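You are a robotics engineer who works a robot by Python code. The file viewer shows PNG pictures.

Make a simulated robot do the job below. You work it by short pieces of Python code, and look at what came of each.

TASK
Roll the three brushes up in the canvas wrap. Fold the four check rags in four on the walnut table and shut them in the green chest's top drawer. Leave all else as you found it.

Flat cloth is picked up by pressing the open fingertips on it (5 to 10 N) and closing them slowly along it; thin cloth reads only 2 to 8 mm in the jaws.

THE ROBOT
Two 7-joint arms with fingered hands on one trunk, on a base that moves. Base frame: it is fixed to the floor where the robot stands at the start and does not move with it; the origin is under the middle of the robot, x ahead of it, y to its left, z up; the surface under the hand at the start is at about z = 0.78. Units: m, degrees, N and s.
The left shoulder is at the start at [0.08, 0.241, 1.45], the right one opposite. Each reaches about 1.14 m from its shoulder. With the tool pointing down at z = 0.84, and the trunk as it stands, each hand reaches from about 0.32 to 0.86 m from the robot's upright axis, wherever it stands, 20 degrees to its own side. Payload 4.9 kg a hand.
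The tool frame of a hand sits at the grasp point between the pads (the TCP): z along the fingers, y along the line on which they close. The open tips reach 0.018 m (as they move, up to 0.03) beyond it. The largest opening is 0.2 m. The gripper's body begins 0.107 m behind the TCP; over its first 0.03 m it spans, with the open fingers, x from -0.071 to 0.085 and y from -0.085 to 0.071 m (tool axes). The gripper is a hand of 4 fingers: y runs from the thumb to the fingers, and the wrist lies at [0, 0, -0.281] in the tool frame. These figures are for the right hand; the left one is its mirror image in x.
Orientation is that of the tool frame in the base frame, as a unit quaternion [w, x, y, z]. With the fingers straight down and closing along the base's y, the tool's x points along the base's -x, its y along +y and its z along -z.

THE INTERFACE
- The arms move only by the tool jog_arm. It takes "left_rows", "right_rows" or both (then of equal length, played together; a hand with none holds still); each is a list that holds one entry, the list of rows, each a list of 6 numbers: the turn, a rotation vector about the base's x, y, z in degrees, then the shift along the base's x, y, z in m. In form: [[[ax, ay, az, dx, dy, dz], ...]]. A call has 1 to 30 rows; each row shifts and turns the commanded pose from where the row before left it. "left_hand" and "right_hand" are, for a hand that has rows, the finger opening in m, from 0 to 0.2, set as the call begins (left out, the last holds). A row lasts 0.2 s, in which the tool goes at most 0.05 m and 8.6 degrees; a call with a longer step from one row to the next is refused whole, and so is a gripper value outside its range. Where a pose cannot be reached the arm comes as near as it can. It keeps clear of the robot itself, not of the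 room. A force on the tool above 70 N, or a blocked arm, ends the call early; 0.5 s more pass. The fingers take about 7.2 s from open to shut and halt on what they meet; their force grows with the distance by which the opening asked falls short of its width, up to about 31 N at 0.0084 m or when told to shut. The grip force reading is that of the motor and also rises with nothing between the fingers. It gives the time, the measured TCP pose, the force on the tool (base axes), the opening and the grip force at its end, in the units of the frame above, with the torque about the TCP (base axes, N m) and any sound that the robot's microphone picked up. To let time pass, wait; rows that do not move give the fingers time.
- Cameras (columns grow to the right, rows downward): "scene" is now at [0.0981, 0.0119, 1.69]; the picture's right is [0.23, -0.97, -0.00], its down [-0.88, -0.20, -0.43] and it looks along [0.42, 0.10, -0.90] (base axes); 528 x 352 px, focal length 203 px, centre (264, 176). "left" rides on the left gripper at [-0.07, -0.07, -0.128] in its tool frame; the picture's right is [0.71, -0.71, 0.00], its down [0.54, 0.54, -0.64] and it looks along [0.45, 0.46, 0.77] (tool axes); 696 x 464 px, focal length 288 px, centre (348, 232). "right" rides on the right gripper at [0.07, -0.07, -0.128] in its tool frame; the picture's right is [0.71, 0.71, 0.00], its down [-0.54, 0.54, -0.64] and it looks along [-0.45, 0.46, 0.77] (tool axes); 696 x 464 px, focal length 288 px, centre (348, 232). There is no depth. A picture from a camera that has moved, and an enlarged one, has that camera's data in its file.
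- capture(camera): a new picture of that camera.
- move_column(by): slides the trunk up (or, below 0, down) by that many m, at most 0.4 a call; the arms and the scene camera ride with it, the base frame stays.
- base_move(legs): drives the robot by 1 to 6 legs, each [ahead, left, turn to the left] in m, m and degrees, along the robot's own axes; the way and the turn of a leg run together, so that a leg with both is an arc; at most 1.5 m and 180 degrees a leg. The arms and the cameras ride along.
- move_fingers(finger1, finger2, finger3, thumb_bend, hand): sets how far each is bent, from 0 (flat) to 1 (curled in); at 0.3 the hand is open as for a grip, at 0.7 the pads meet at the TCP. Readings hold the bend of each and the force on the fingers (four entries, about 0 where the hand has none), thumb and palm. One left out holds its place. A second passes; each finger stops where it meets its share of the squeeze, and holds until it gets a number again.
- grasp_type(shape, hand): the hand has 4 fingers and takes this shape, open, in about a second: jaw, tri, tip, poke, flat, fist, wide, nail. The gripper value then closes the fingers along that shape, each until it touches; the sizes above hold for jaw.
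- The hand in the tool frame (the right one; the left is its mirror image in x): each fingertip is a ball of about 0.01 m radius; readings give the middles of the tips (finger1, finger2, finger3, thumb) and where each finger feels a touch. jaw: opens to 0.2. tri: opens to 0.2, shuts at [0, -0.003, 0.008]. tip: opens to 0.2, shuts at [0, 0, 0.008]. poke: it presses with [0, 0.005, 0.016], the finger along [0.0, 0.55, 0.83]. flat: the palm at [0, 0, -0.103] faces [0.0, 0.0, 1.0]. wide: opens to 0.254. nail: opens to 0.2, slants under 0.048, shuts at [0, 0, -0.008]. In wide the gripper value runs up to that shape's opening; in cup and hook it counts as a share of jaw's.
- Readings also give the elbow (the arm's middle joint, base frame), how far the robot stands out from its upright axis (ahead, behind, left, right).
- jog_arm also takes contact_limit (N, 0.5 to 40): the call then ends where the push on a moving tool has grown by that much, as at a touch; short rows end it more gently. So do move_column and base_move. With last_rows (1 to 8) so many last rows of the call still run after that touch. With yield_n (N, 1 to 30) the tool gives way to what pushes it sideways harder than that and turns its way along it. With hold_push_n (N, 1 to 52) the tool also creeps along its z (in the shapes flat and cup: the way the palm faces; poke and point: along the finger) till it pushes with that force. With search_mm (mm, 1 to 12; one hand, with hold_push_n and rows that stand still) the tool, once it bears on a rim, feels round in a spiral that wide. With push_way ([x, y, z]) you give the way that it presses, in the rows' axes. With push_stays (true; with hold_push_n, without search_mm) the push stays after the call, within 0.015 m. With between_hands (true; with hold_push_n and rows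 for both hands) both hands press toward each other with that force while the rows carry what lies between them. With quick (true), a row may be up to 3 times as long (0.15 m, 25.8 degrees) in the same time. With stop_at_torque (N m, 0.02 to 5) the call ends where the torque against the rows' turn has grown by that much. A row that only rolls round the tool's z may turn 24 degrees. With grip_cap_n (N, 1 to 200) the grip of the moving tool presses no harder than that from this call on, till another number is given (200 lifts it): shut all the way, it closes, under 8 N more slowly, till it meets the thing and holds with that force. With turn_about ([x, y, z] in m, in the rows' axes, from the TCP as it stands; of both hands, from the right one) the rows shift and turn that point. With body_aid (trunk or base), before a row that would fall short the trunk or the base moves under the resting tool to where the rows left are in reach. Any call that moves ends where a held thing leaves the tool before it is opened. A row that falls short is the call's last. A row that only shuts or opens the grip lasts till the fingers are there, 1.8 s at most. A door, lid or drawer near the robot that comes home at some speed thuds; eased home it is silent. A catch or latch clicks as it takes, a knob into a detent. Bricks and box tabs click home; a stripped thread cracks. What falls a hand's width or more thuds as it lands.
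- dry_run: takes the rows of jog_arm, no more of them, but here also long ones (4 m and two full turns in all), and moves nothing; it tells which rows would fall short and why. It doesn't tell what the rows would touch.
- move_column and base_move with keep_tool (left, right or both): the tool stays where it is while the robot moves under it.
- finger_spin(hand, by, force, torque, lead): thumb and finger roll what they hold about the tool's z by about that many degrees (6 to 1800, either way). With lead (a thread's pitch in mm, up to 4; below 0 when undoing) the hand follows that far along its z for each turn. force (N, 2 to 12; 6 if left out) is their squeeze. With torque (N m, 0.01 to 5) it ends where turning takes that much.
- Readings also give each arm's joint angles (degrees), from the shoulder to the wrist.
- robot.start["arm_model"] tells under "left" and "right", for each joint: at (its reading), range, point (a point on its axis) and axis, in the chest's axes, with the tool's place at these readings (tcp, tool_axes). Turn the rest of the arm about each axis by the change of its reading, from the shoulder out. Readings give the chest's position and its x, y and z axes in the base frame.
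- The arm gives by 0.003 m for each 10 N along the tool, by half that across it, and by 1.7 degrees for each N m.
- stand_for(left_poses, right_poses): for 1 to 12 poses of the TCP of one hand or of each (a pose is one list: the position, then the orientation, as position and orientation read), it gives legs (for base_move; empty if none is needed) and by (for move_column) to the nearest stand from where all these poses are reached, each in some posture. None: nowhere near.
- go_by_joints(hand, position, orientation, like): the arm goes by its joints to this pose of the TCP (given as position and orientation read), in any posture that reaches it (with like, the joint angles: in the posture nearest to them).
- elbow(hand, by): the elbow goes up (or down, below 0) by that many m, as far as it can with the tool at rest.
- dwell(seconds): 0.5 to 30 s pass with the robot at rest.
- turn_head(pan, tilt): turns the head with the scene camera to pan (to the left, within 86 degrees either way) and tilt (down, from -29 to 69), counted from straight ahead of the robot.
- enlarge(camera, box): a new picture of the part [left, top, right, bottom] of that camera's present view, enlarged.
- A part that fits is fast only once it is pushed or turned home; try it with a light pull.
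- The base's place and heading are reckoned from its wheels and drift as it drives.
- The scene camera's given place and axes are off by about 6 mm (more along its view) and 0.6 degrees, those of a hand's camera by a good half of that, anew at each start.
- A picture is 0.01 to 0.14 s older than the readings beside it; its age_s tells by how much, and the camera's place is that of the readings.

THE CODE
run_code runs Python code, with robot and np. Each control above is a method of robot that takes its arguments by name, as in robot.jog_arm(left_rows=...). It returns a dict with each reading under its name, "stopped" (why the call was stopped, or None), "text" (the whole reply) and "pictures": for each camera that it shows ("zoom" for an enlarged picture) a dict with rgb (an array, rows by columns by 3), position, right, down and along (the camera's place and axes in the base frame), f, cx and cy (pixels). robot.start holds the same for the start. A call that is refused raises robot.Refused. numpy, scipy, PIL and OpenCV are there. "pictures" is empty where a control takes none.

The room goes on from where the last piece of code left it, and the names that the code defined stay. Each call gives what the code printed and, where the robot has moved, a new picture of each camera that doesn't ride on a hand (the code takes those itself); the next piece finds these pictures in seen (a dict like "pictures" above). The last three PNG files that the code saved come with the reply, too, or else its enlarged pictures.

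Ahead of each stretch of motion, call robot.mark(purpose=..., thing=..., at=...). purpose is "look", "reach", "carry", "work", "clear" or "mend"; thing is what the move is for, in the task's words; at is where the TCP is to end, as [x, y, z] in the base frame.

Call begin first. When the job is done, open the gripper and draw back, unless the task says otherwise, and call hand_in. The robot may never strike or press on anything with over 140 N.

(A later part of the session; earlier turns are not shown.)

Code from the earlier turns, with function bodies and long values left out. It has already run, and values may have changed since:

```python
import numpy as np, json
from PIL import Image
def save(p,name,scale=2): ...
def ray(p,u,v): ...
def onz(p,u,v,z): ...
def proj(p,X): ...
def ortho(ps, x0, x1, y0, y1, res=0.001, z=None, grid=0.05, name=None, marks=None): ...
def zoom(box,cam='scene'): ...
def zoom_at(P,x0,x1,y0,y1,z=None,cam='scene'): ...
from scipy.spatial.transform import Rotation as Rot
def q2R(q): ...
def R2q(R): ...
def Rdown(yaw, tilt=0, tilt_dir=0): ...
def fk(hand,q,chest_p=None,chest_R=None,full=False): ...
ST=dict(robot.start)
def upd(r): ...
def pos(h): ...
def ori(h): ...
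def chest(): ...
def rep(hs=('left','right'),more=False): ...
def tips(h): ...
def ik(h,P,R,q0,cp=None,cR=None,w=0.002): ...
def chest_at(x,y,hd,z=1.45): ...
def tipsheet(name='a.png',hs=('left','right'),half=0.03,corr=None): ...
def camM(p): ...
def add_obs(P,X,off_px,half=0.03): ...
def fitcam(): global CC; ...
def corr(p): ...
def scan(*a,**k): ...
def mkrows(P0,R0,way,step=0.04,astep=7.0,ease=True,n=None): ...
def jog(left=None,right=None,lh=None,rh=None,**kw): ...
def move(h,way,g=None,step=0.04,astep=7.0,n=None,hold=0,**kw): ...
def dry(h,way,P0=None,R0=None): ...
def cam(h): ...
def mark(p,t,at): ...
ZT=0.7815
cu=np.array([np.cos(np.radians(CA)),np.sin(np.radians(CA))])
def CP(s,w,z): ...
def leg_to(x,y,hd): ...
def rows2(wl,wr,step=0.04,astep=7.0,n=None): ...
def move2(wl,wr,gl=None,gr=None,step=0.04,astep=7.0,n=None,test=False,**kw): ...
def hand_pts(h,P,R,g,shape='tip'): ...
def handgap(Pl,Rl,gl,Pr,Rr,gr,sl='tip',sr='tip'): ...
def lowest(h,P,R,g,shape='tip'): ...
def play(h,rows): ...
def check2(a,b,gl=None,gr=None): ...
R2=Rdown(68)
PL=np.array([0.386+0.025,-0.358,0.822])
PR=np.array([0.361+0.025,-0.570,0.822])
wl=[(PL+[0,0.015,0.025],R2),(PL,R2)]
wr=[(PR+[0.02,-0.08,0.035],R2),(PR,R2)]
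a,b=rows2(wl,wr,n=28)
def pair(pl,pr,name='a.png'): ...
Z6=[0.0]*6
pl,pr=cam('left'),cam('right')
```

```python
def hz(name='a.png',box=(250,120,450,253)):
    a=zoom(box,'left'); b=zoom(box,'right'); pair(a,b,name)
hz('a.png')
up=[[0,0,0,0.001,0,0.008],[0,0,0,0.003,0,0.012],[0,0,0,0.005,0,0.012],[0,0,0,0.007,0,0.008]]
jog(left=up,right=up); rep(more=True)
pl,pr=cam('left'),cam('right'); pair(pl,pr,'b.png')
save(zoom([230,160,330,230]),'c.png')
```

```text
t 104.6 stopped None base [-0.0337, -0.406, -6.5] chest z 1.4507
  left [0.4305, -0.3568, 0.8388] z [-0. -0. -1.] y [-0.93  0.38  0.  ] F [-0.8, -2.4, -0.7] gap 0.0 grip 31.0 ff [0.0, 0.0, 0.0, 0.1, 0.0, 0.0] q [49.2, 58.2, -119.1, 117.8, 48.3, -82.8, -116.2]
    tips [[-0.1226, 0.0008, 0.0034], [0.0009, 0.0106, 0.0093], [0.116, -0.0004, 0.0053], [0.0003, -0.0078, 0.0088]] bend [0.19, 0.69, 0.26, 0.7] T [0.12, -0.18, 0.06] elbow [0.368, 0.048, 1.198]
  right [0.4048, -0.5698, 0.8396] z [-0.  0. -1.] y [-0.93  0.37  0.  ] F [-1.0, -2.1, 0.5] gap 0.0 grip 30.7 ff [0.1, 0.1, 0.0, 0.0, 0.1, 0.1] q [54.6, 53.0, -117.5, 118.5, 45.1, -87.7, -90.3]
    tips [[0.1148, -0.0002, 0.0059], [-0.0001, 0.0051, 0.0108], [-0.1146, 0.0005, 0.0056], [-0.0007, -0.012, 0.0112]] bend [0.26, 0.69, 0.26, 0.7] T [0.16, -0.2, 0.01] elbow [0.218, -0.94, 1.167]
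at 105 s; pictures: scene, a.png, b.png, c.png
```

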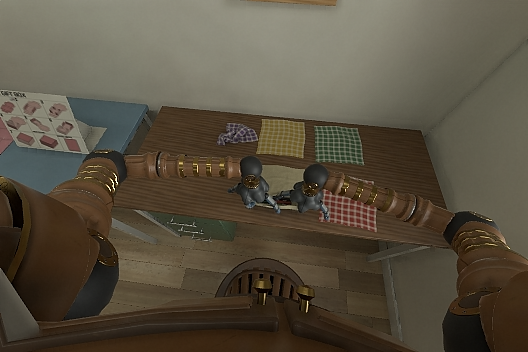

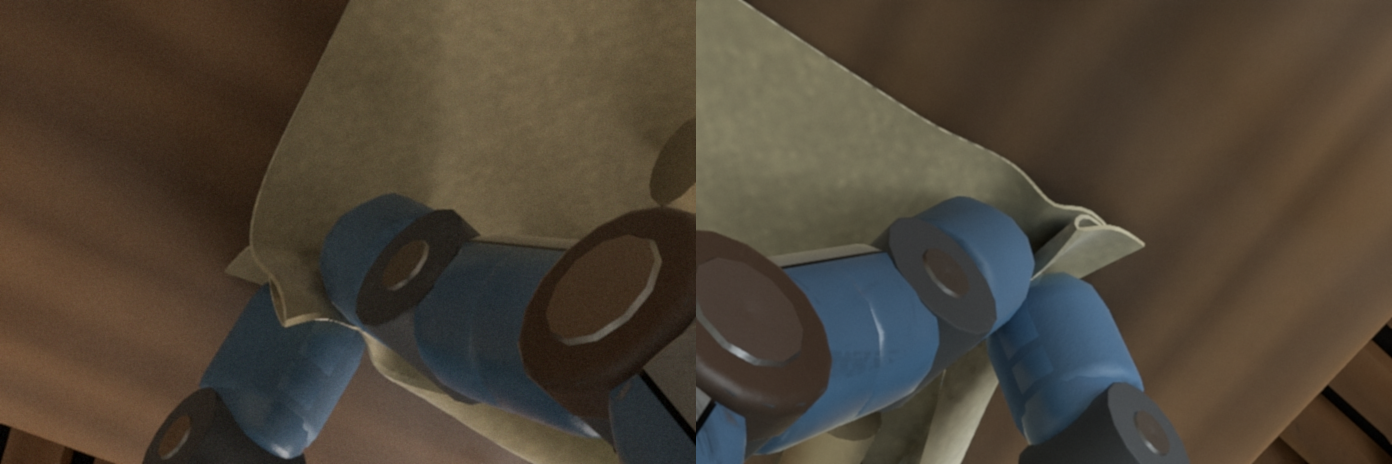

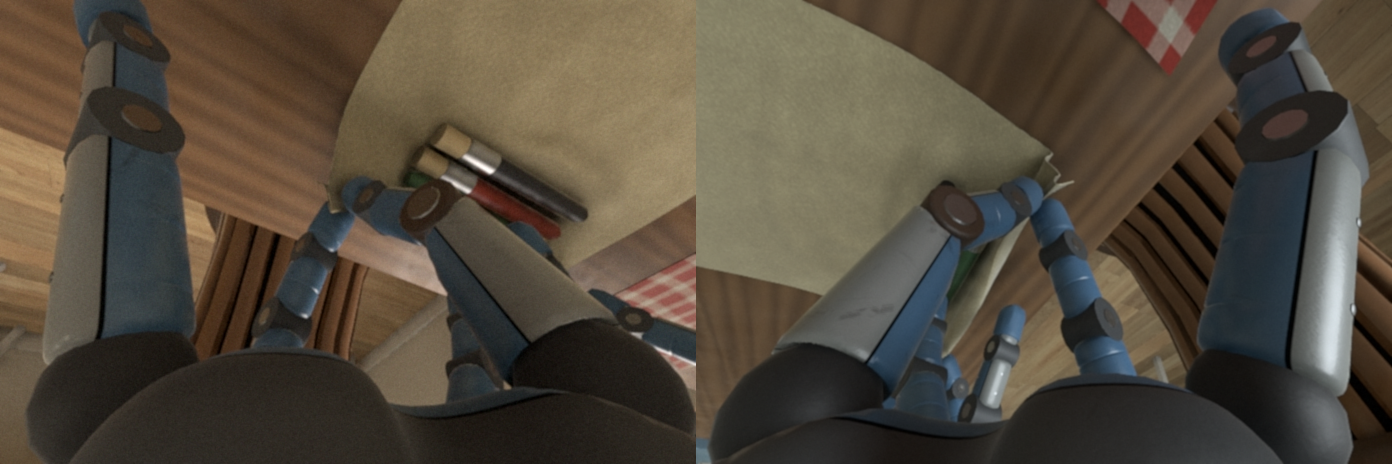

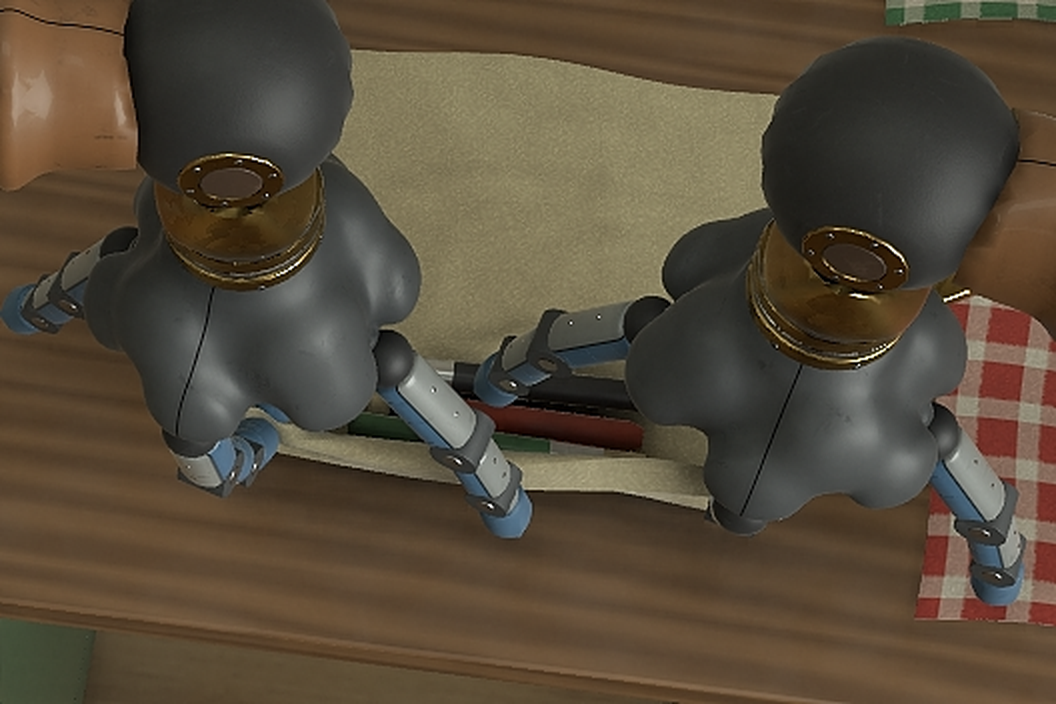

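```python
o1=ortho(pl,0.38,0.56,-0.6,-0.3,res=0.0003,z=ZT+0.010,name='a.png',grid=0.02)
def both_to(d,dz,**kw):
    # shift both along canvas direction
    return np.array([*(cu*d),dz])
P0l,P0r=pos('left'),pos('right')
way=[(0.02,0.008),(0.04,0.006),(0.062,-0.002)]
move2([(P0l+both_to(d,z),R2) for d,z in way],[(P0r+both_to(d,z),R2) for d,z in way],step=0.012); rep()
pl,pr=cam('left'),cam('right'); pair(pl,pr,'b.png')
save(zoom([230,150,330,220]),'c.png')
```

```text
t 106.7 stopped None base [-0.0337, -0.406, -6.5] chest z 1.4501
  left [0.4922, -0.3641, 0.8366] z [ 0.01 -0.   -1.  ] y [-0.93  0.37 -0.01] F [0.3, -2.2, 3.1] gap 0.0 grip 31.1 ff [0.0, 0.1, 0.0, 0.0, 0.0, 0.0] q [45.7, 58.8, -113.7, 110.0, 51.8, -81.4, -121.4]
  right [0.4656, -0.5778, 0.8379] z [ 0.  0. -1.] y [-0.93  0.37 -0.  ] F [-0.7, -1.9, 0.0] gap 0.0 grip 30.7 ff [0.0, 0.0, 0.0, 0.0, 0.1, 0.0] q [50.4, 53.6, -111.3, 111.0, 48.3, -86.2, -95.5]
at 107 s; pictures: scene, a.png, b.png, c.png
```

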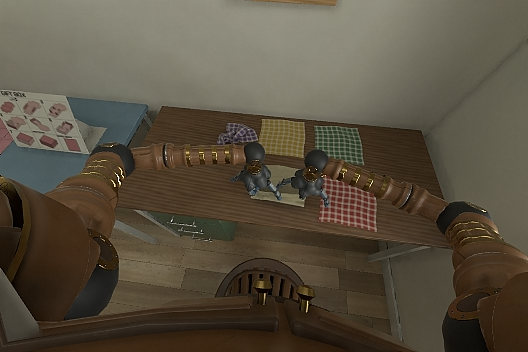

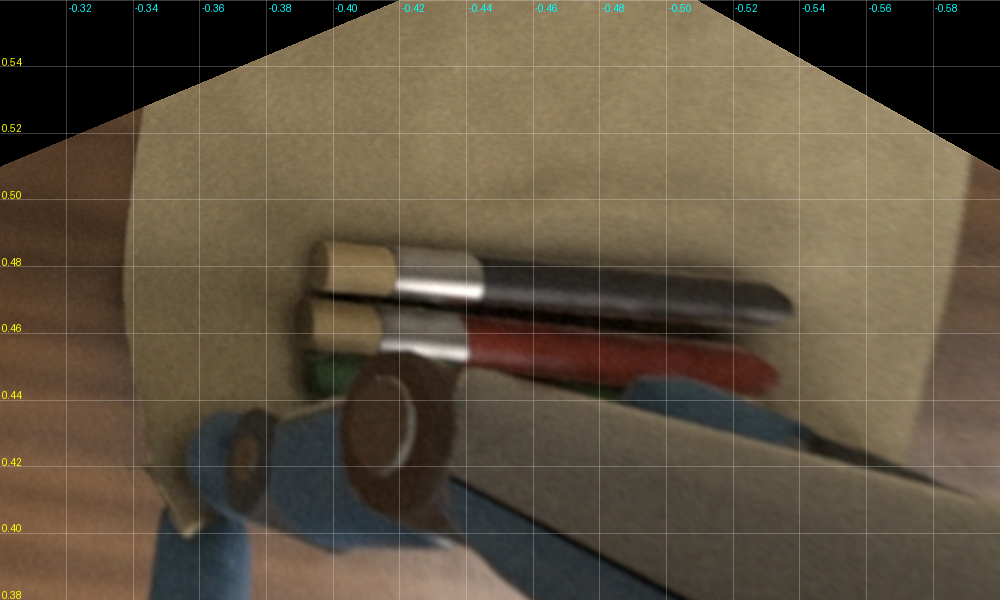

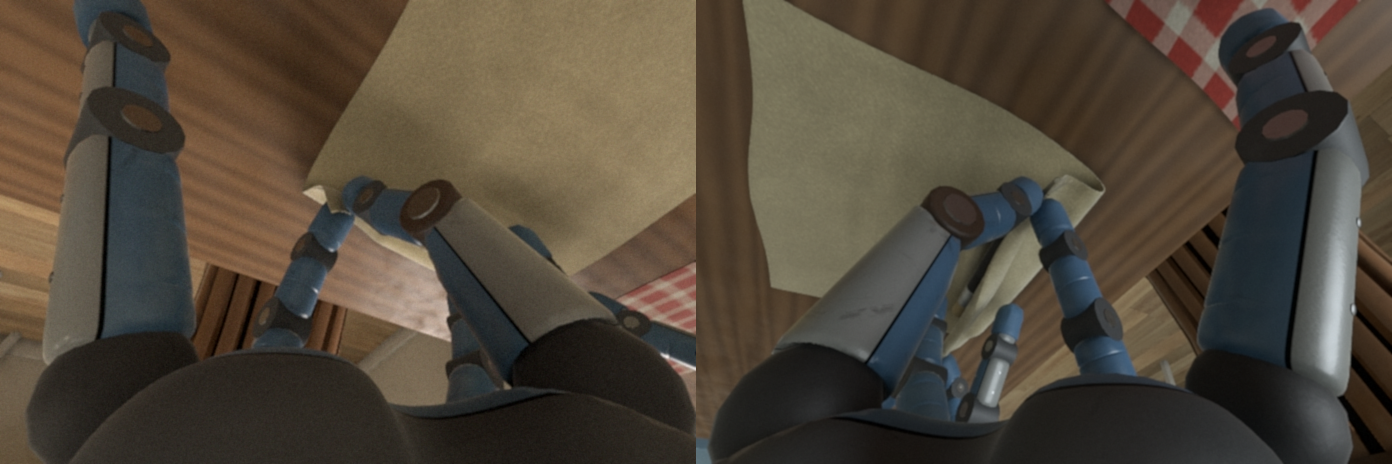

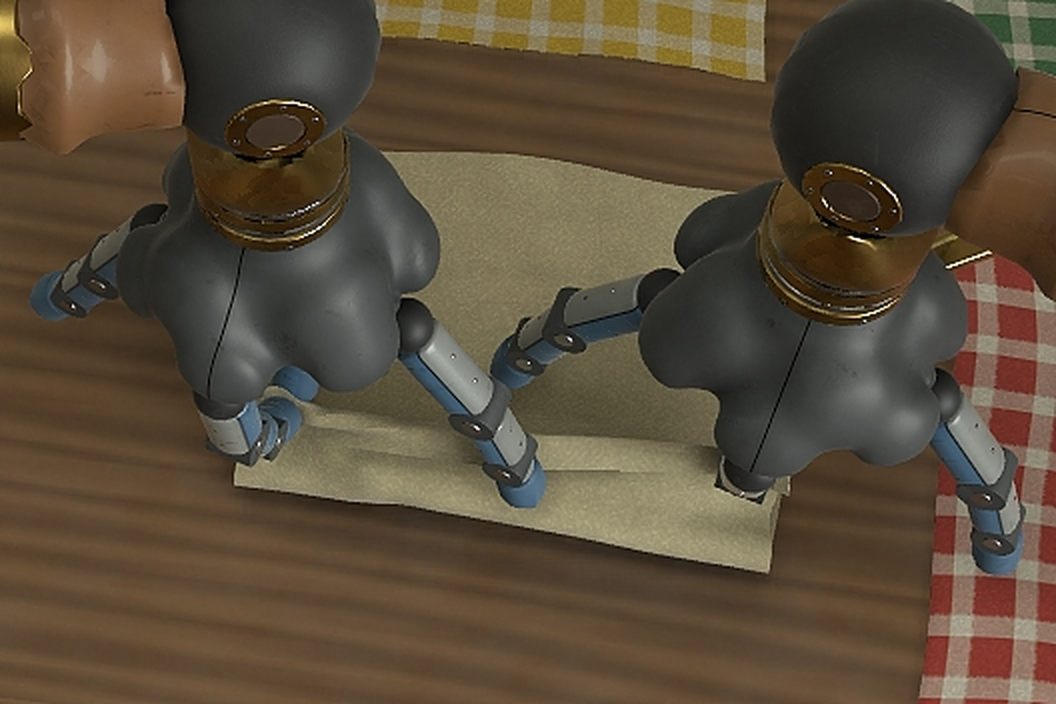

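```python
P0l,P0r=pos('left'),pos('right')
fl=P0l+both_to(0.024,0); fr=P0r+both_to(0.024,0); fl[2]=fr[2]=0.819
move2([(fl,R2)],[(fr,R2)],step=0.008); rep()
hz('a.png',box=(220,100,490,280))
mark('clear','canvas wrap',fl+[0.01,0,0.04])
r=jog(left=[Z6]*4,right=[Z6]*4,lh=0.02,rh=0.02); rep(more=True)
hz('b.png',box=(220,100,490,280))
save(zoom([230,150,330,220]),'c.png')
```

```text
t 108.4 stopped None base [-0.0337, -0.406, -6.5] chest z 1.4501
  left [0.5156, -0.3668, 0.8196] z [ 0.  0. -1.] y [-0.93  0.37 -0.  ] F [-0.8, -0.7, 2.7] gap 0.0 grip 30.8 ff [0.0, 0.0, 0.0, 0.0, 0.0, 0.0] q [43.6, 58.4, -112.5, 104.8, 52.8, -79.5, -124.3]
  right [0.4899, -0.5803, 0.8187] z [ 0.   -0.01 -1.  ] y [-0.93  0.37 -0.01] F [-1.4, -0.5, -0.1] gap 0.0 grip 30.7 ff [0.1, 0.1, 0.1, 0.0, 0.0, 0.0] q [47.8, 53.2, -109.9, 105.5, 48.7, -84.3, -97.9]
t 110.5 stopped None base [-0.0337, -0.406, -6.5] chest z 1.4501
  left [0.5156, -0.3667, 0.8195] z [ 0.  0. -1.] y [-0.93  0.37 -0.  ] F [-0.8, -0.6, 2.6] gap 0.0195 grip 0.1 ff [0.1, 0.0, 0.1, 0.0, 0.1, 0.0] q [43.6, 58.4, -112.6, 104.8, 52.8, -79.5, -124.3]
    tips [[-0.143, 0.0009, -0.0112], [-0.0002, 0.0201, 0.0088], [0.145, -0.0006, -0.0134], [-0.0006, -0.0202, 0.008]] bend [0.0, 0.66, 0.0, 0.66] T [-0.07, -0.35, 0.16] elbow [0.392, 0.018, 1.202]
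  right [0.4899, -0.5803, 0.8187] z [ 0.   -0.01 -1.  ] y [-0.93  0.37 -0.01] F [-1.6, -0.7, -0.2] gap 0.0201 grip 0.1 ff [0.1, 0.0, 0.1, 0.0, 0.1, 0.0] q [47.8, 53.2, -109.9, 105.5, 48.6, -84.3, -97.9]
    tips [[0.1437, -0.0002, -0.0119], [0.0003, 0.0192, 0.0079], [-0.1393, 0.0002, -0.0072], [-0.0004, -0.0198, 0.0076]] bend [0.0, 0.66, 0.0, 0.66] T [0.1, -0.24, -0.06] elbow [0.254, -0.916, 1.171]
at 110 s; pictures: scene, a.png, b.png, c.png
```

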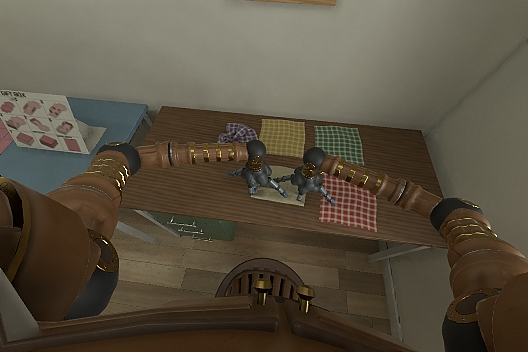

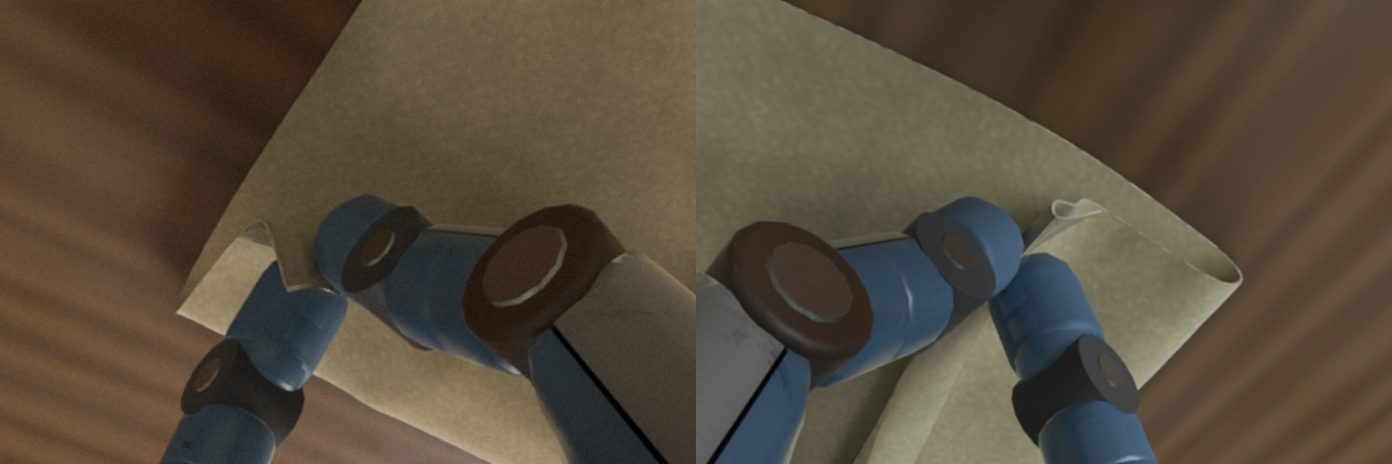

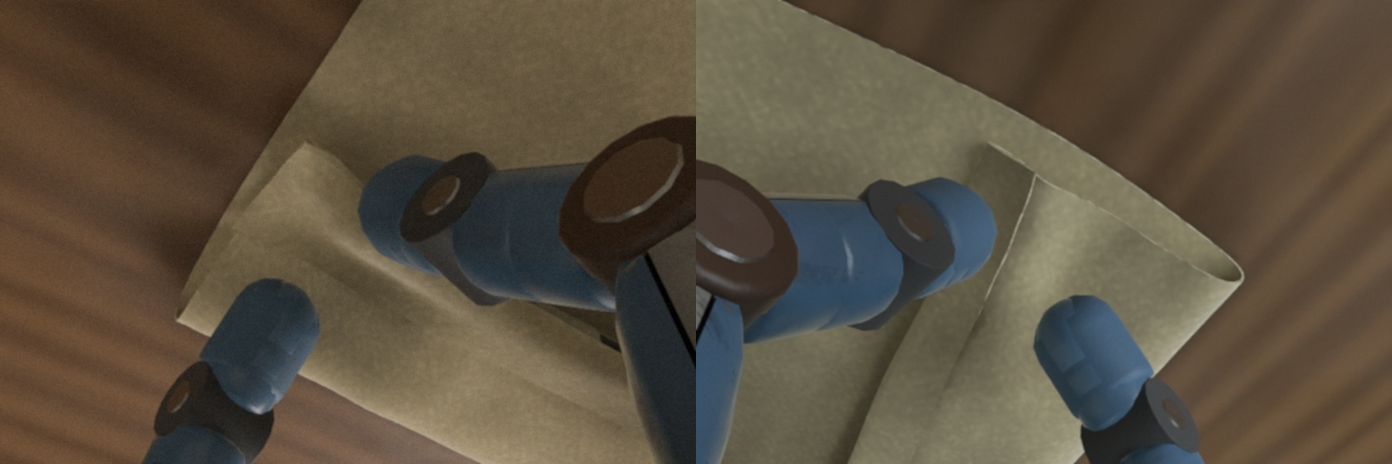

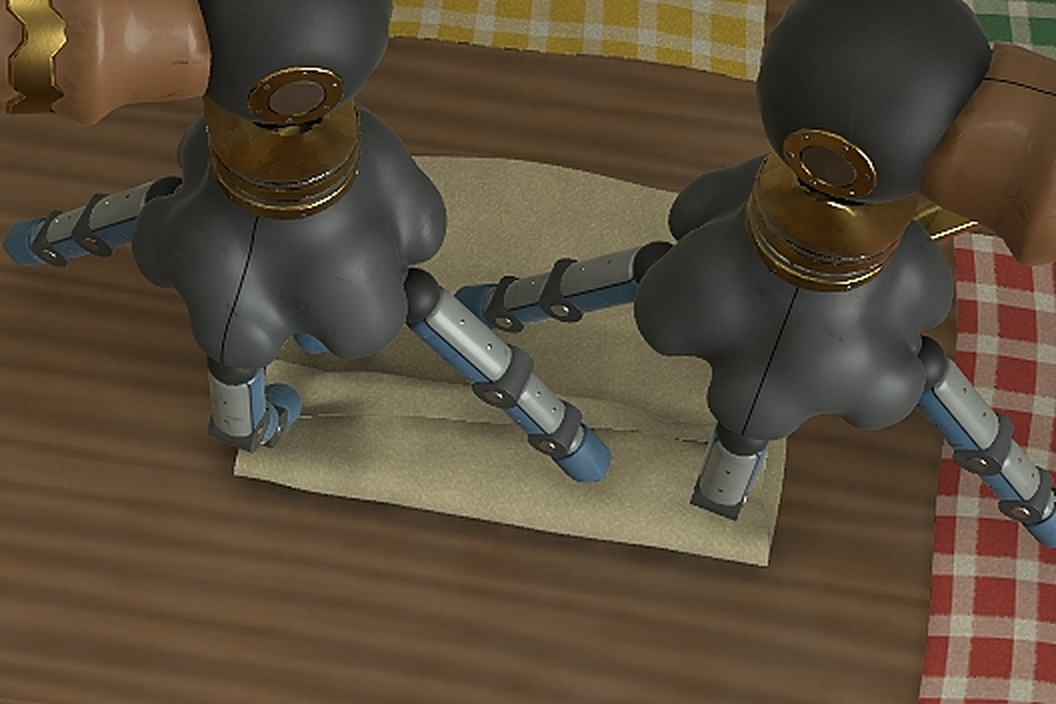

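```python
P0l,P0r=pos('left'),pos('right')
wl=[(P0l+[0.003,0,0.03],R2),(np.array([0.53,-0.25,0.89]),Rdown(100))]
wr=[(P0r+[0.003,0,0.03],R2),(np.array([0.52,-0.69,0.91]),Rdown(55))]
a,b=rows2(wl,wr,step=0.03); print(check2(a,b).min())
jog(left=a,right=b); rep()
pl,pr=cam('left'),cam('right'); pair(pl,pr,'a.png')
ps=scan(0.38,0.72,-0.66,-0.3,0.4)
_=ortho(ps,0.38,0.72,-0.66,-0.3,res=0.0004,z=ZT+0.012,name='b.png',grid=0.02)
for bx in (-0.15,-0.25):
  for cz in (1.45,1.3):
    cp1,cR1=chest_at(bx,-0.385,-7,cz)
    for yaw in (38,128):
        R=Rdown(yaw,84,-7)
        for s in (0.09,0.4):
            q,e,er=ik('right',CP(s,0,0.86),R,[40,40,-90,100,0,0,0],cp1,cR1)
            print(bx,cz,yaw,s,q,round(e,3),round(er,1),np.round(fk('right',q,cp1,cR1,True)[0][3],2))
```

```text
0.03
t 112.5 stopped None base [-0.0337, -0.406, -6.5] chest z 1.45
  left [0.5296, -0.2506, 0.8902] z [-0. -0. -1.] y [-0.99 -0.17  0.  ] F [-0.9, -3.3, 1.0] gap 0.0195 grip 0.1 ff [0.0, 0.0, 0.0, 0.0, 0.0, 0.0] q [60.9, 60.4, -108.9, 114.5, 55.4, -86.8, -104.4]
  right [0.5196, -0.6907, 0.9098] z [ 0.    0.01 -1.  ] y [-0.82  0.57  0.  ] F [0.0, -0.7, -1.6] gap 0.0198 grip 0.0 ff [0.0, 0.0, 0.0, 0.0, 0.0, 0.0] q [58.2, 59.2, -102.4, 110.2, 57.1, -89.8, -96.0]
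-0.15 1.45 38 0.09 [  45.1   33.7 -130.6   91.5  -60.5  -79.6  -25.8] 0.0 0.0 [ 0.06 -0.79  1.06]
-0.15 1.45 38 0.4 [   5.    49.2 -104.1   42.1  -43.9  -55.1   -2.9] 0.0 0.0 [ 0.23 -0.66  1.15]
-0.15 1.45 128 0.09 [ 31.6 -23.1 -46.8  91.5  49.2  18.6  71.8] 0.0 0.0 [-0.2  -0.52  1.03]
-0.15 1.45 128 0.4 [ -4.5  30.3 -40.1  42.1  88.2  35.1  75.8] 0.0 0.0 [ 0.15 -0.62  1.08]
-0.15 1.3 38 0.09 [  50.9   37.6 -127.3  114.1  -54.8  -82.5  -44.9] 0.0 0.0 [ 0.06 -0.83  0.93]
-0.15 1.3 38 0.4 [ 21.4  51.9 -96.8  73.3 -37.9 -58.8 -30.6] 0.0 0.0 [ 0.23 -0.76  1.02]
-0.15 1.3 128 0.09 [ 26.6 -25.5 -47.7 114.  107.9  20.2   8.6] 0.0 0.0 [-0.22 -0.52  0.88]
-0.15 1.3 128 0.4 [ 11.   27.9 -52.   73.3 123.1  38.7  35.3] 0.0 0.0 [ 0.13 -0.68  0.92]
-0.25 1.45 38 0.09 [  36.1   31.9 -113.1   80.8  -60.1  -68.1  -25.9] 0.0 0.0 [-0.01 -0.76  1.06]
-0.25 1.45 38 0.4 [ -13.2   54.1 -111.7   11.1  -33.2  -37.6   12.8] 0.033 3.2 [ 0.15 -0.56  1.18]
-0.25 1.45 128 0.09 [ 60.7 -14.  -76.8  80.8  59.9  19.4  64.3] 0.0 0.0 [-0.2  -0.53  1.01]
-0.25 1.45 128 0.4 [-15.9  47.7 -31.6  11.1  72.1  30.7  98.5] 0.033 3.2 [ 0.15 -0.56  1.18]
-0.25 1.3 38 0.09 [  43.4   35.4 -111.   103.6  -51.   -71.5  -46.4] 0.0 0.0 [-0.01 -0.8   0.93]
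-0.25 1.3 38 0.4 [  6.1  60.3 -97.8  46.9 -32.8 -48.7 -16.7] 0.0 0.0 [ 0.18 -0.68  1.08]
-0.25 1.3 128 0.09 [ 44.1 -10.1 -69.4 103.6 114.   28.2  10.7] 0.0 0.0 [-0.21 -0.56  0.86]
-0.25 1.3 128 0.4 [ -6.1  39.9 -32.7  46.9 109.7  29.4  49.4] 0.0 0.0 [ 0.11 -0.62  0.98]
at 113 s; pictures: scene, a.png, b.png
```

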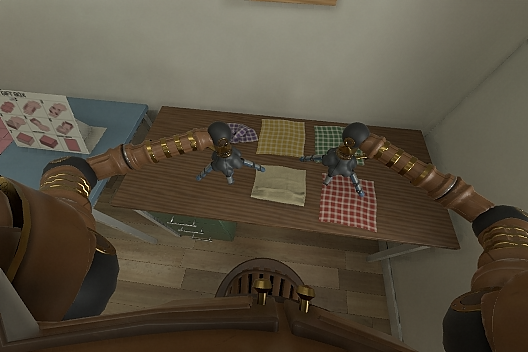

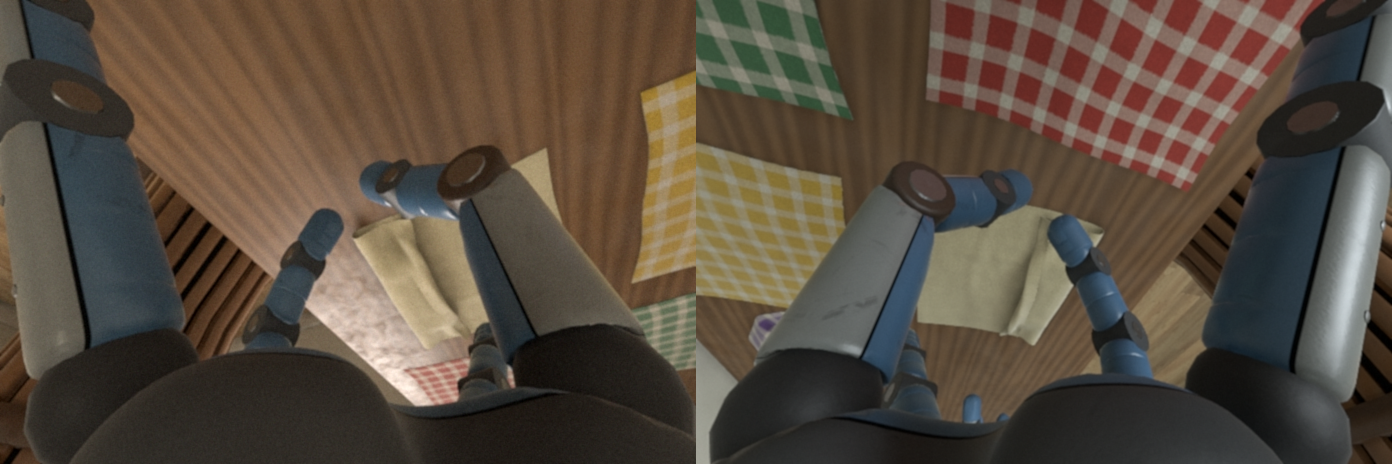

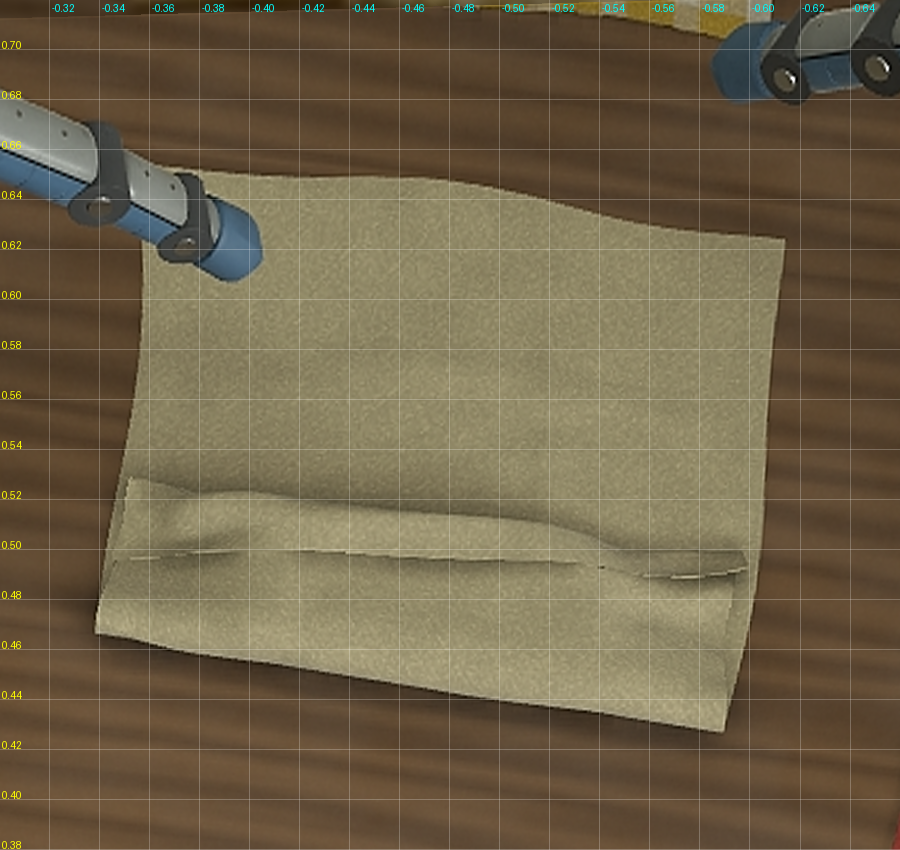

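```python
a=zoom([330,195,510,365],'left'); b=zoom([280,190,440,360],'right')
save(a,'a.png',1.5); save(b,'b.png',1.5)
print(a['rgb'].shape)
```

```text
(464, 696, 3)
at 113 s; pictures: a.png, b.png
```

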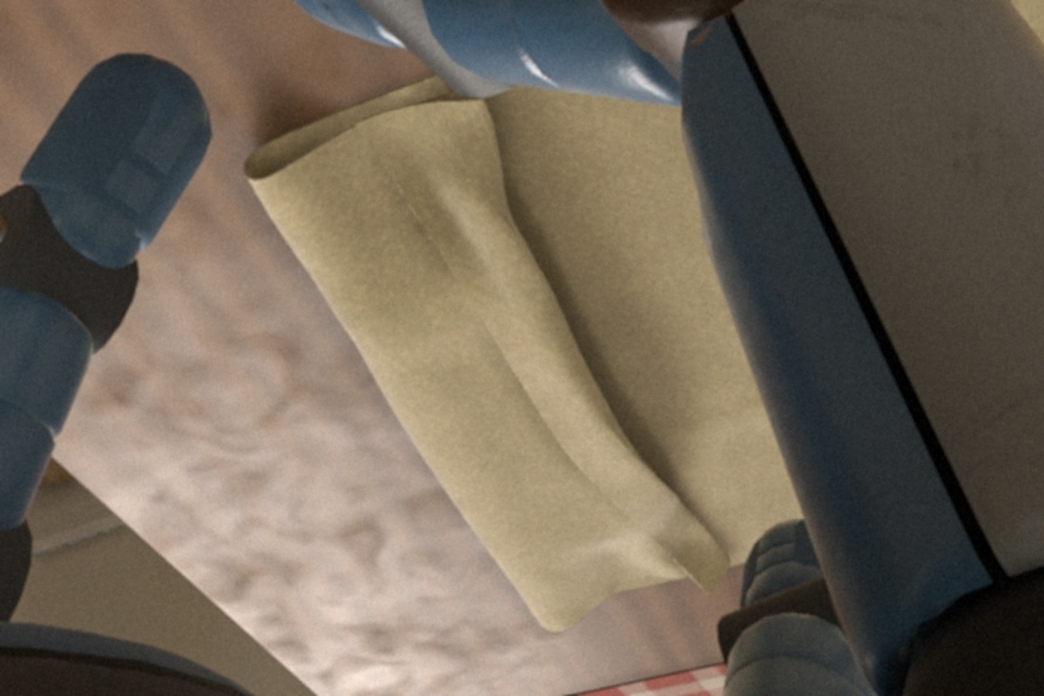

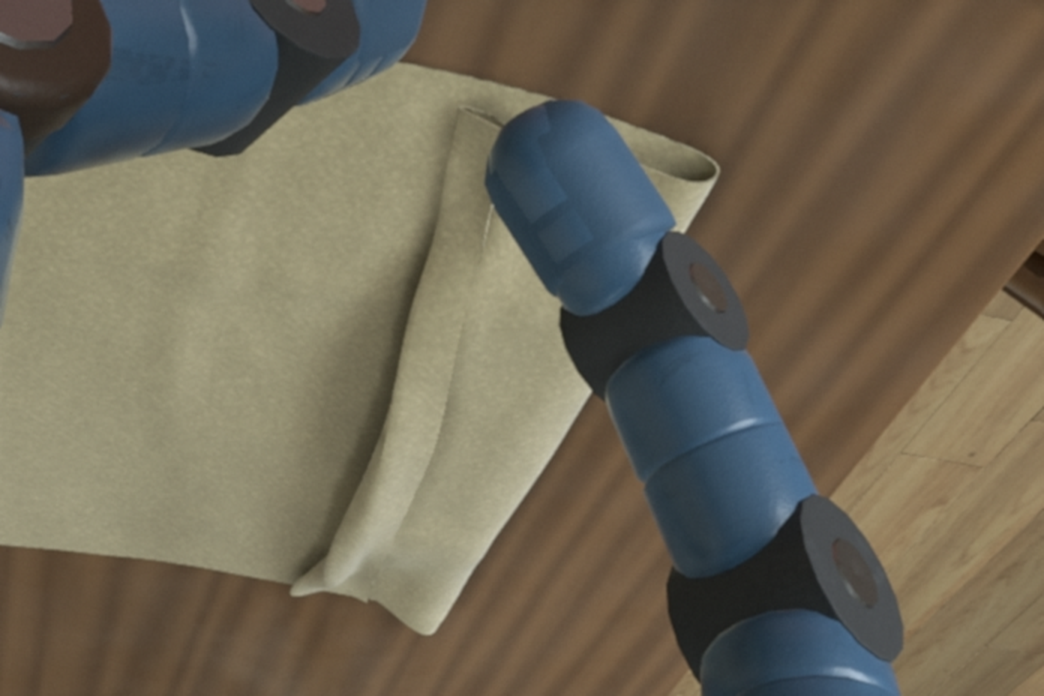

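```python
CA=-7.5; cu=np.array([np.cos(np.radians(CA)),np.sin(np.radians(CA))]); cv=np.array([-cu[1],cu[0]])
CO=np.array([0.488,-0.475])   # now: over the front brush
for yaw in (37.5,127.5):
    R=Rdown(yaw,84,CA)
    print(yaw,np.round(R.apply([0.707,-0.707,0]),2))
    print(dry('right',[(CP(0.02,-0.08,0.93),Rdown(yaw,45,CA)),(CP(-0.01,0,0.88),R),(CP(-0.01,0,0.858),R),(CP(0.28,0,0.858),R)]))
    q=ST['right_joint angles']
    for s in (-0.01,0.28):
        qq,e,er=ik('right',CP(s,0,0.858),R,[45,34,-125,92,-60,-80,-26]); print(qq,e,np.round(fk('right',qq,*chest(),True)[0][[3,5]],2))
```

```text
37.5 [-0.13 -0.99  0.  ]
every row is in reach
right fingertips at the last pose, as now bent (base frame): [[0.73, -0.609, 0.758], [0.774, -0.498, 0.843], [0.777, -0.409, 0.962], [0.773, -0.526, 0.871]]
[  47.6   33.1 -143.    97.5  -62.7  -92.2  -25.7] 6.203409671173139e-06 [[ 0.17 -0.81  1.06]
 [ 0.2  -0.44  0.89]]
[  24.3   40.5 -107.9   69.5  -51.7  -66.2  -18. ] 1.780011409586991e-05 [[ 0.28 -0.76  1.1 ]
 [ 0.49 -0.48  0.89]]
127.5 [ 0.1  -0.01  0.99]
every row is in reach
right fingertips at the last pose, as now bent (base frame): [[0.751, -0.612, 0.96], [0.77, -0.526, 0.843], [0.756, -0.406, 0.756], [0.777, -0.498, 0.871]]
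[  27.9   42.5 -141.9   97.5  -47.9 -105.6 -106.3] 1.4257957086077814e-05 [[ 0.26 -0.79  1.1 ]
 [ 0.2  -0.44  0.89]]
[  16.    53.  -123.7   69.4  -34.7  -76.5  -96.4] 1.1423764871542864e-05 [[ 0.35 -0.75  1.16]
 [ 0.49 -0.48  0.89]]
at 113 s; pictures: scene
```

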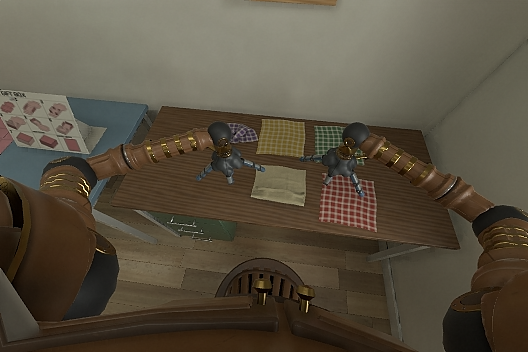

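```python
mark('reach','canvas wrap',CP(-0.008,0,0.86))
upd(robot.grasp_type(shape='flat',hand='right')); rep('right',True)
RF=Rdown(37.5,84,CA)
Rob=Rdown(127.5,35,CA-90); Pob=np.array([0.575,-0.235,0.875])
print(lowest('left',Pob,Rob,0.2))
wr=[(CP(0.02,-0.09,0.925),Rdown(42,50,CA)),(CP(-0.008,0,0.885),RF)]
wl=[(Pob,Rob)]
a,b=rows2(wl,wr,step=0.03,astep=6); print(len(a),robot.dry_run(left_rows=[a],right_rows=[b])['text'])
jog(left=a,right=b,lh=0.12); rep(more=True); print(tips('right'))
pl,pr=cam('left'),cam('right'); pair(pl,pr,'a.png')
save(zoom([230,150,350,260]),'c.png')
```

```text
t 113.4 stopped None base [-0.0337, -0.406, -6.5] chest z 1.4501
  right [0.5195, -0.6902, 0.9097] z [ 0.    0.01 -1.  ] y [-0.82  0.57  0.  ] F [-0.1, -0.6, -1.6] gap 0.0 grip 0.0 ff [0.0, 0.1, 0.0, 0.1, 0.0, 0.1] q [58.1, 59.2, -102.4, 110.3, 57.1, -89.9, -95.9]
    tips [[0.0418, 0.0058, 0.0211], [-0.0015, 0.0344, 0.0188], [-0.035, 0.0027, 0.0203], [0.0005, 0.0248, -0.0065]] bend [0.53, 0.56, 0.55, 0.78] T [-0.16, 0.0, 0.11] elbow [0.218, -0.98, 1.214]
0.8118330070016978
17 every row is in reach
left fingertips at the last pose, as now bent (base frame): [[0.486, -0.134, 0.826], [0.559, -0.25, 0.875], [0.667, -0.325, 0.943], [0.59, -0.23, 0.86]]
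right fingertips at the last pose, as now bent (base frame): [[0.494, -0.503, 0.85], [0.5, -0.452, 0.86], [0.506, -0.451, 0.906], [0.474, -0.456, 0.869]]
t 118.1 stopped None base [-0.0337, -0.406, -6.5] chest z 1.4507
  left [0.5752, -0.2348, 0.8744] z [-0.08 -0.57 -0.82] y [-0.78 -0.48  0.41] F [-2.6, -2.2, -2.4] gap 0.119 grip 0.1 ff [0.0, 0.1, 0.0, 0.0, 0.0, 0.0] q [75.4, 47.8, -98.4, 97.0, 79.6, -75.2, -115.5]
    tips [[-0.143, 0.0009, -0.0112], [-0.0002, 0.0693, 0.0076], [0.145, -0.0006, -0.0134], [0.0004, -0.0695, 0.008]] bend [0.0, 0.46, 0.0, 0.46] T [-0.05, -0.35, 0.35] elbow [0.228, 0.115, 1.146]
  right [0.4802, -0.4746, 0.885] z [ 0.99 -0.13 -0.11] y [ 0.02  0.71 -0.7 ] F [-2.0, 0.6, 1.3] gap 0.1953 grip 0.0 ff [0.1, 0.1, 0.1, 0.0, 0.1, 0.0] q [57.6, 30.8, -145.2, 102.1, -67.0, -87.2, -31.8]
    tips [[0.0322, 0.0049, 0.019], [-0.0002, 0.0352, 0.0197], [-0.0323, 0.0042, 0.0192], [-0.0006, 0.0264, -0.0101]] bend [0.57, 0.56, 0.57, 0.79] T [-0.22, 0.21, 0.12] elbow [0.127, -0.824, 1.049]
[[ 0.49356821 -0.49584804  0.85686351]
 [ 0.50031597 -0.45202183  0.85830273]
 [ 0.50466418 -0.45185924  0.90271812]
 [ 0.47085125 -0.45406673  0.86796135]]
at 118 s; pictures: scene, a.png, c.png
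```

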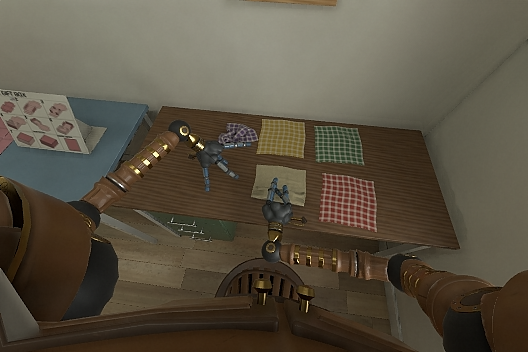

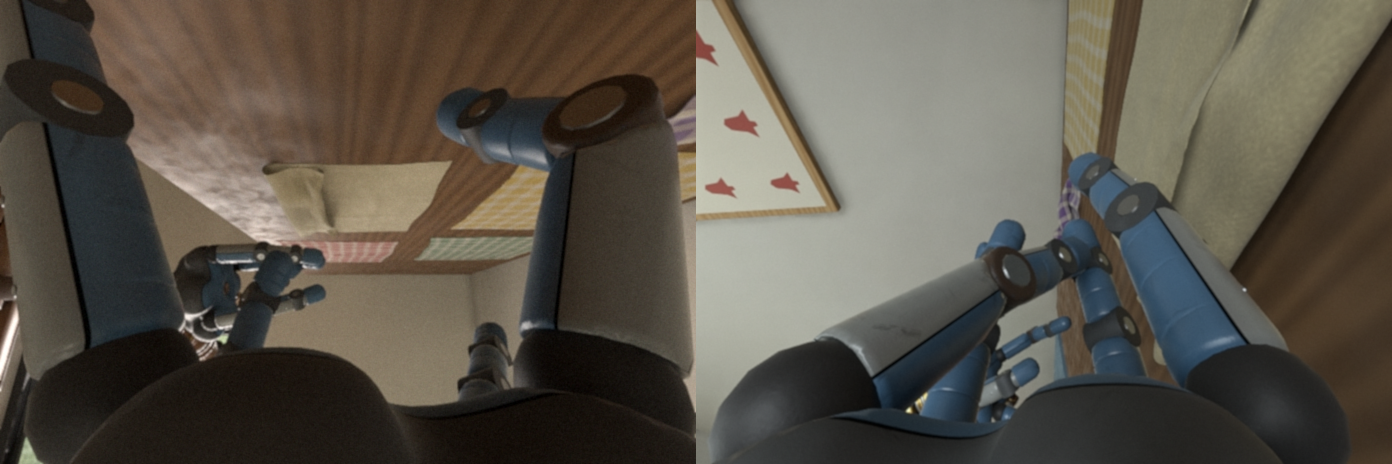

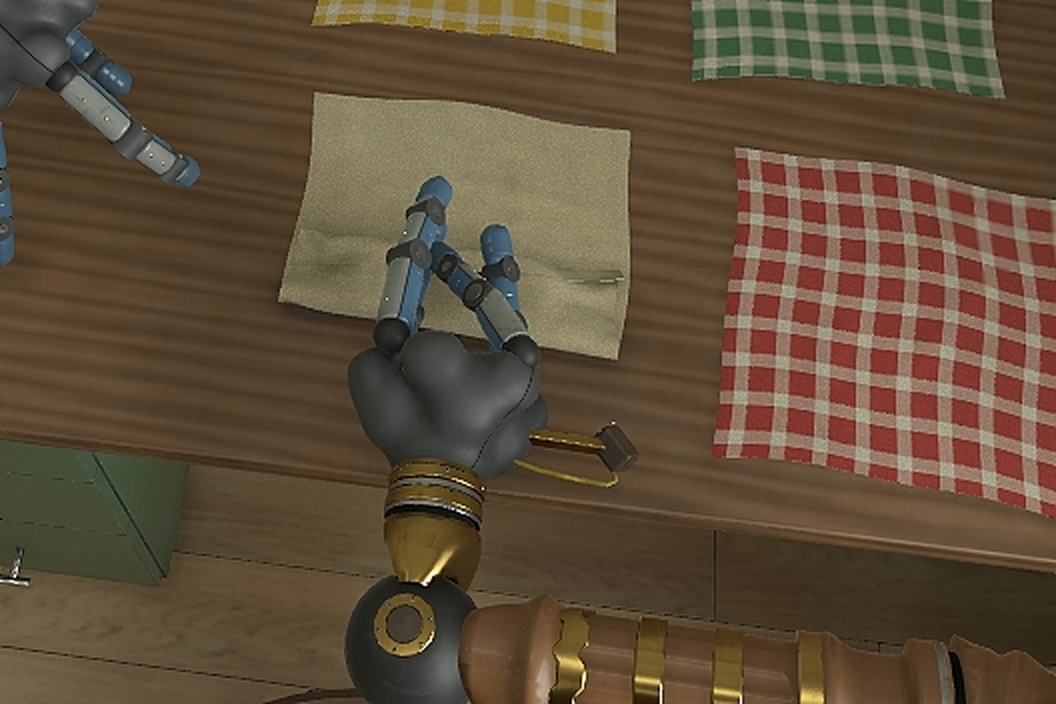

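```python
def side(name='a.png',box=(230,130,470,290)):
    z=zoom(box,'left'); im=np.clip(z['rgb'][::-1,::-1]*1.35,0,255).astype(np.uint8)
    if name: Image.fromarray(im).save(name)
    return im
RF=Rdown(37.5,77,CA)
mark('work','canvas wrap',CP(0.14,0,0.84))
move('right',[(CP(-0.012,0,0.847),RF)],step=0.012); rep('right'); print(tips('right'))
s0=side(None)
r=jog(right=[Z6]*5,hold_push_n=5,push_way=[0,0,-1]); rep('right',True); print(tips('right'))
s1=side(None)
Image.fromarray(np.hstack([s0,s1])).save('a.png')
save(cam('right'),'b.png',1.3)
```

```text
t 119.8 stopped None base [-0.0337, -0.406, -6.5] chest z 1.4507
  right [0.4764, -0.4732, 0.8472] z [ 0.97 -0.13 -0.22] y [-0.06  0.72 -0.69] F [-1.8, -1.3, 1.0] gap 0.1953 grip 0.1 ff [0.1, 0.0, 0.0, 0.0, 0.0, 0.1] q [57.9, 30.1, -145.1, 101.0, -61.0, -85.1, -31.9]
[[ 0.4864245  -0.49410212  0.81746011]
 [ 0.49227309 -0.44950662  0.82003608]
 [ 0.50278015 -0.450715    0.86230239]
 [ 0.46711335 -0.45326866  0.83129372]]
t 121.3 stopped None base [-0.0337, -0.406, -6.5] chest z 1.4507
  right [0.4765, -0.4731, 0.844] z [ 0.97 -0.13 -0.22] y [-0.06  0.72 -0.69] F [-1.1, -1.5, 0.7] gap 0.1953 grip 0.0 ff [0.0, 0.0, 0.0, 0.0, 0.0, 0.0] q [57.7, 30.0, -145.0, 100.4, -61.1, -85.0, -31.5]
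    tips [[0.0322, 0.0049, 0.019], [-0.0014, 0.0349, 0.0182], [-0.0323, 0.0042, 0.0192], [0.0003, 0.0264, -0.01]] bend [0.57, 0.56, 0.57, 0.78] T [-0.03, 0.05, 0.26] elbow [0.124, -0.82, 1.0471]
[[ 0.4865245  -0.49400212  0.81426011]
 [ 0.49237309 -0.44940662  0.81683608]
 [ 0.50288015 -0.450615    0.85910239]
 [ 0.46519753 -0.45296628  0.82775384]]
at 121 s; pictures: scene, a.png, b.png
```

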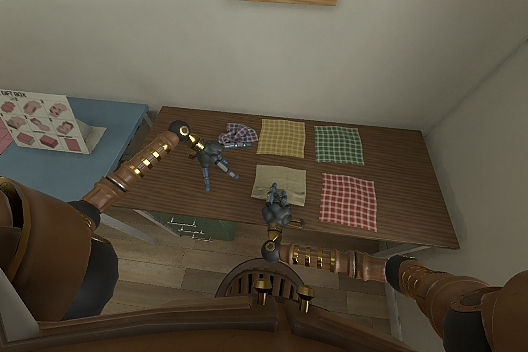

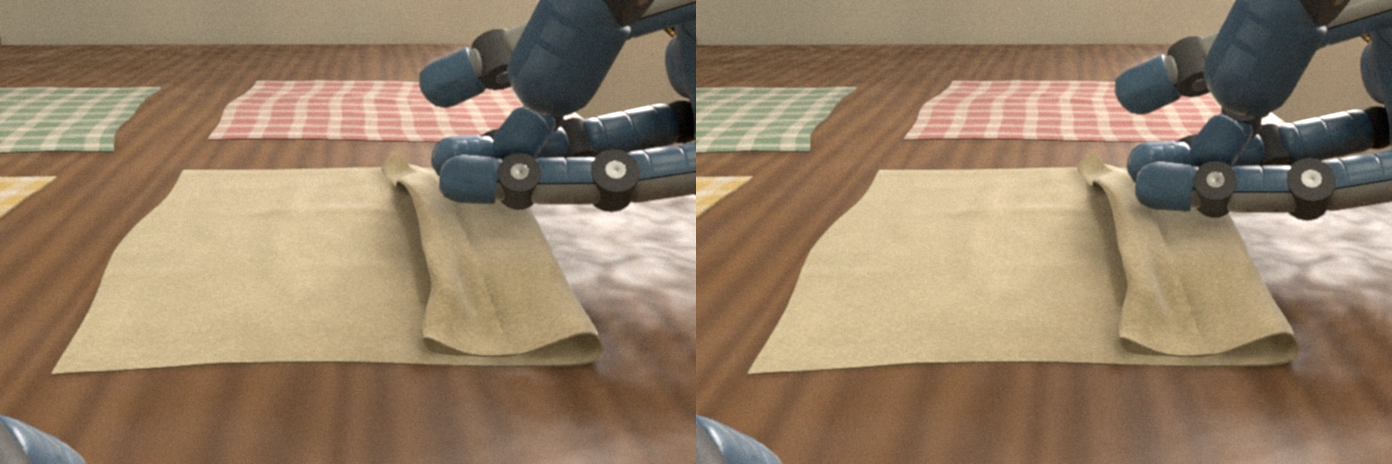

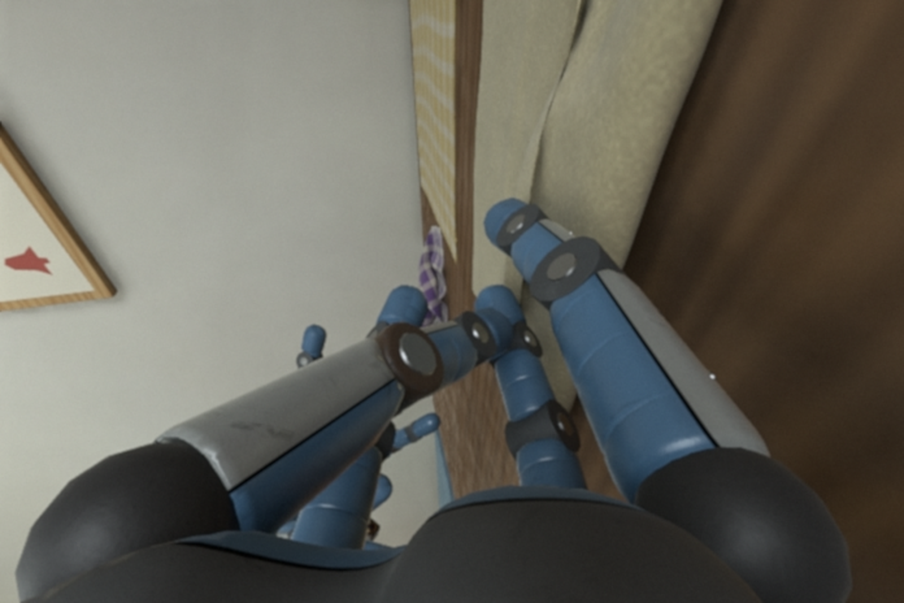

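```python
r=jog(right=[Z6]*6,hold_push_n=4,push_way=[0,0,-1]); rep('right'); print(tips('right')[:2])
s0=side(None)
fw=lambda d,dz=0.0:[0,0,0,cu[0]*d,cu[1]*d,dz]
r=jog(right=[fw(0.003)]+[fw(0.006)]*8,hold_push_n=4,push_way=[0,0,-1]); rep('right',True); print(tips('right')[:2])
s1=side(None)
Image.fromarray(np.hstack([s0,s1])).save('a.png')
save(cam('right'),'b.png',1.3)
save(zoom([235,150,335,220]),'c.png')
```

```text
t 122.9 stopped None base [-0.0337, -0.406, -6.5] chest z 1.4507
  right [0.4765, -0.4733, 0.8416] z [ 0.97 -0.13 -0.22] y [-0.06  0.72 -0.69] F [-1.0, 0.1, 0.8] gap 0.1953 grip 0.1 ff [0.0, 0.1, 0.1, 0.0, 0.0, 0.0] q [57.6, 30.0, -145.0, 100.0, -61.1, -84.9, -31.2]
[[ 0.4865245  -0.49420212  0.81186011]
 [ 0.49388261 -0.44867167  0.8136896 ]]
t 125.2 stopped None base [-0.0337, -0.406, -6.5] chest z 1.4507
  right [0.5258, -0.48, 0.8348] z [ 0.97 -0.13 -0.22] y [-0.06  0.72 -0.69] F [-1.7, 0.2, 3.8] gap 0.1953 grip 0.1 ff [0.1, 0.1, 0.0, 0.1, 0.0, 0.0] q [55.3, 29.6, -137.9, 96.2, -59.7, -79.2, -31.3]
    tips [[0.0303, 0.0045, 0.0183], [-0.0019, 0.036, 0.0197], [-0.0323, 0.0042, 0.0192], [-0.0001, 0.0251, -0.0096]] bend [0.58, 0.56, 0.57, 0.77] T [-0.23, 0.18, 0.0] elbow [0.135, -0.813, 1.047]
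[[ 0.5356603  -0.49982091  0.80681543]
 [ 0.54313064 -0.45537721  0.80685242]]
at 125 s; pictures: scene, a.png, b.png, c.png
```

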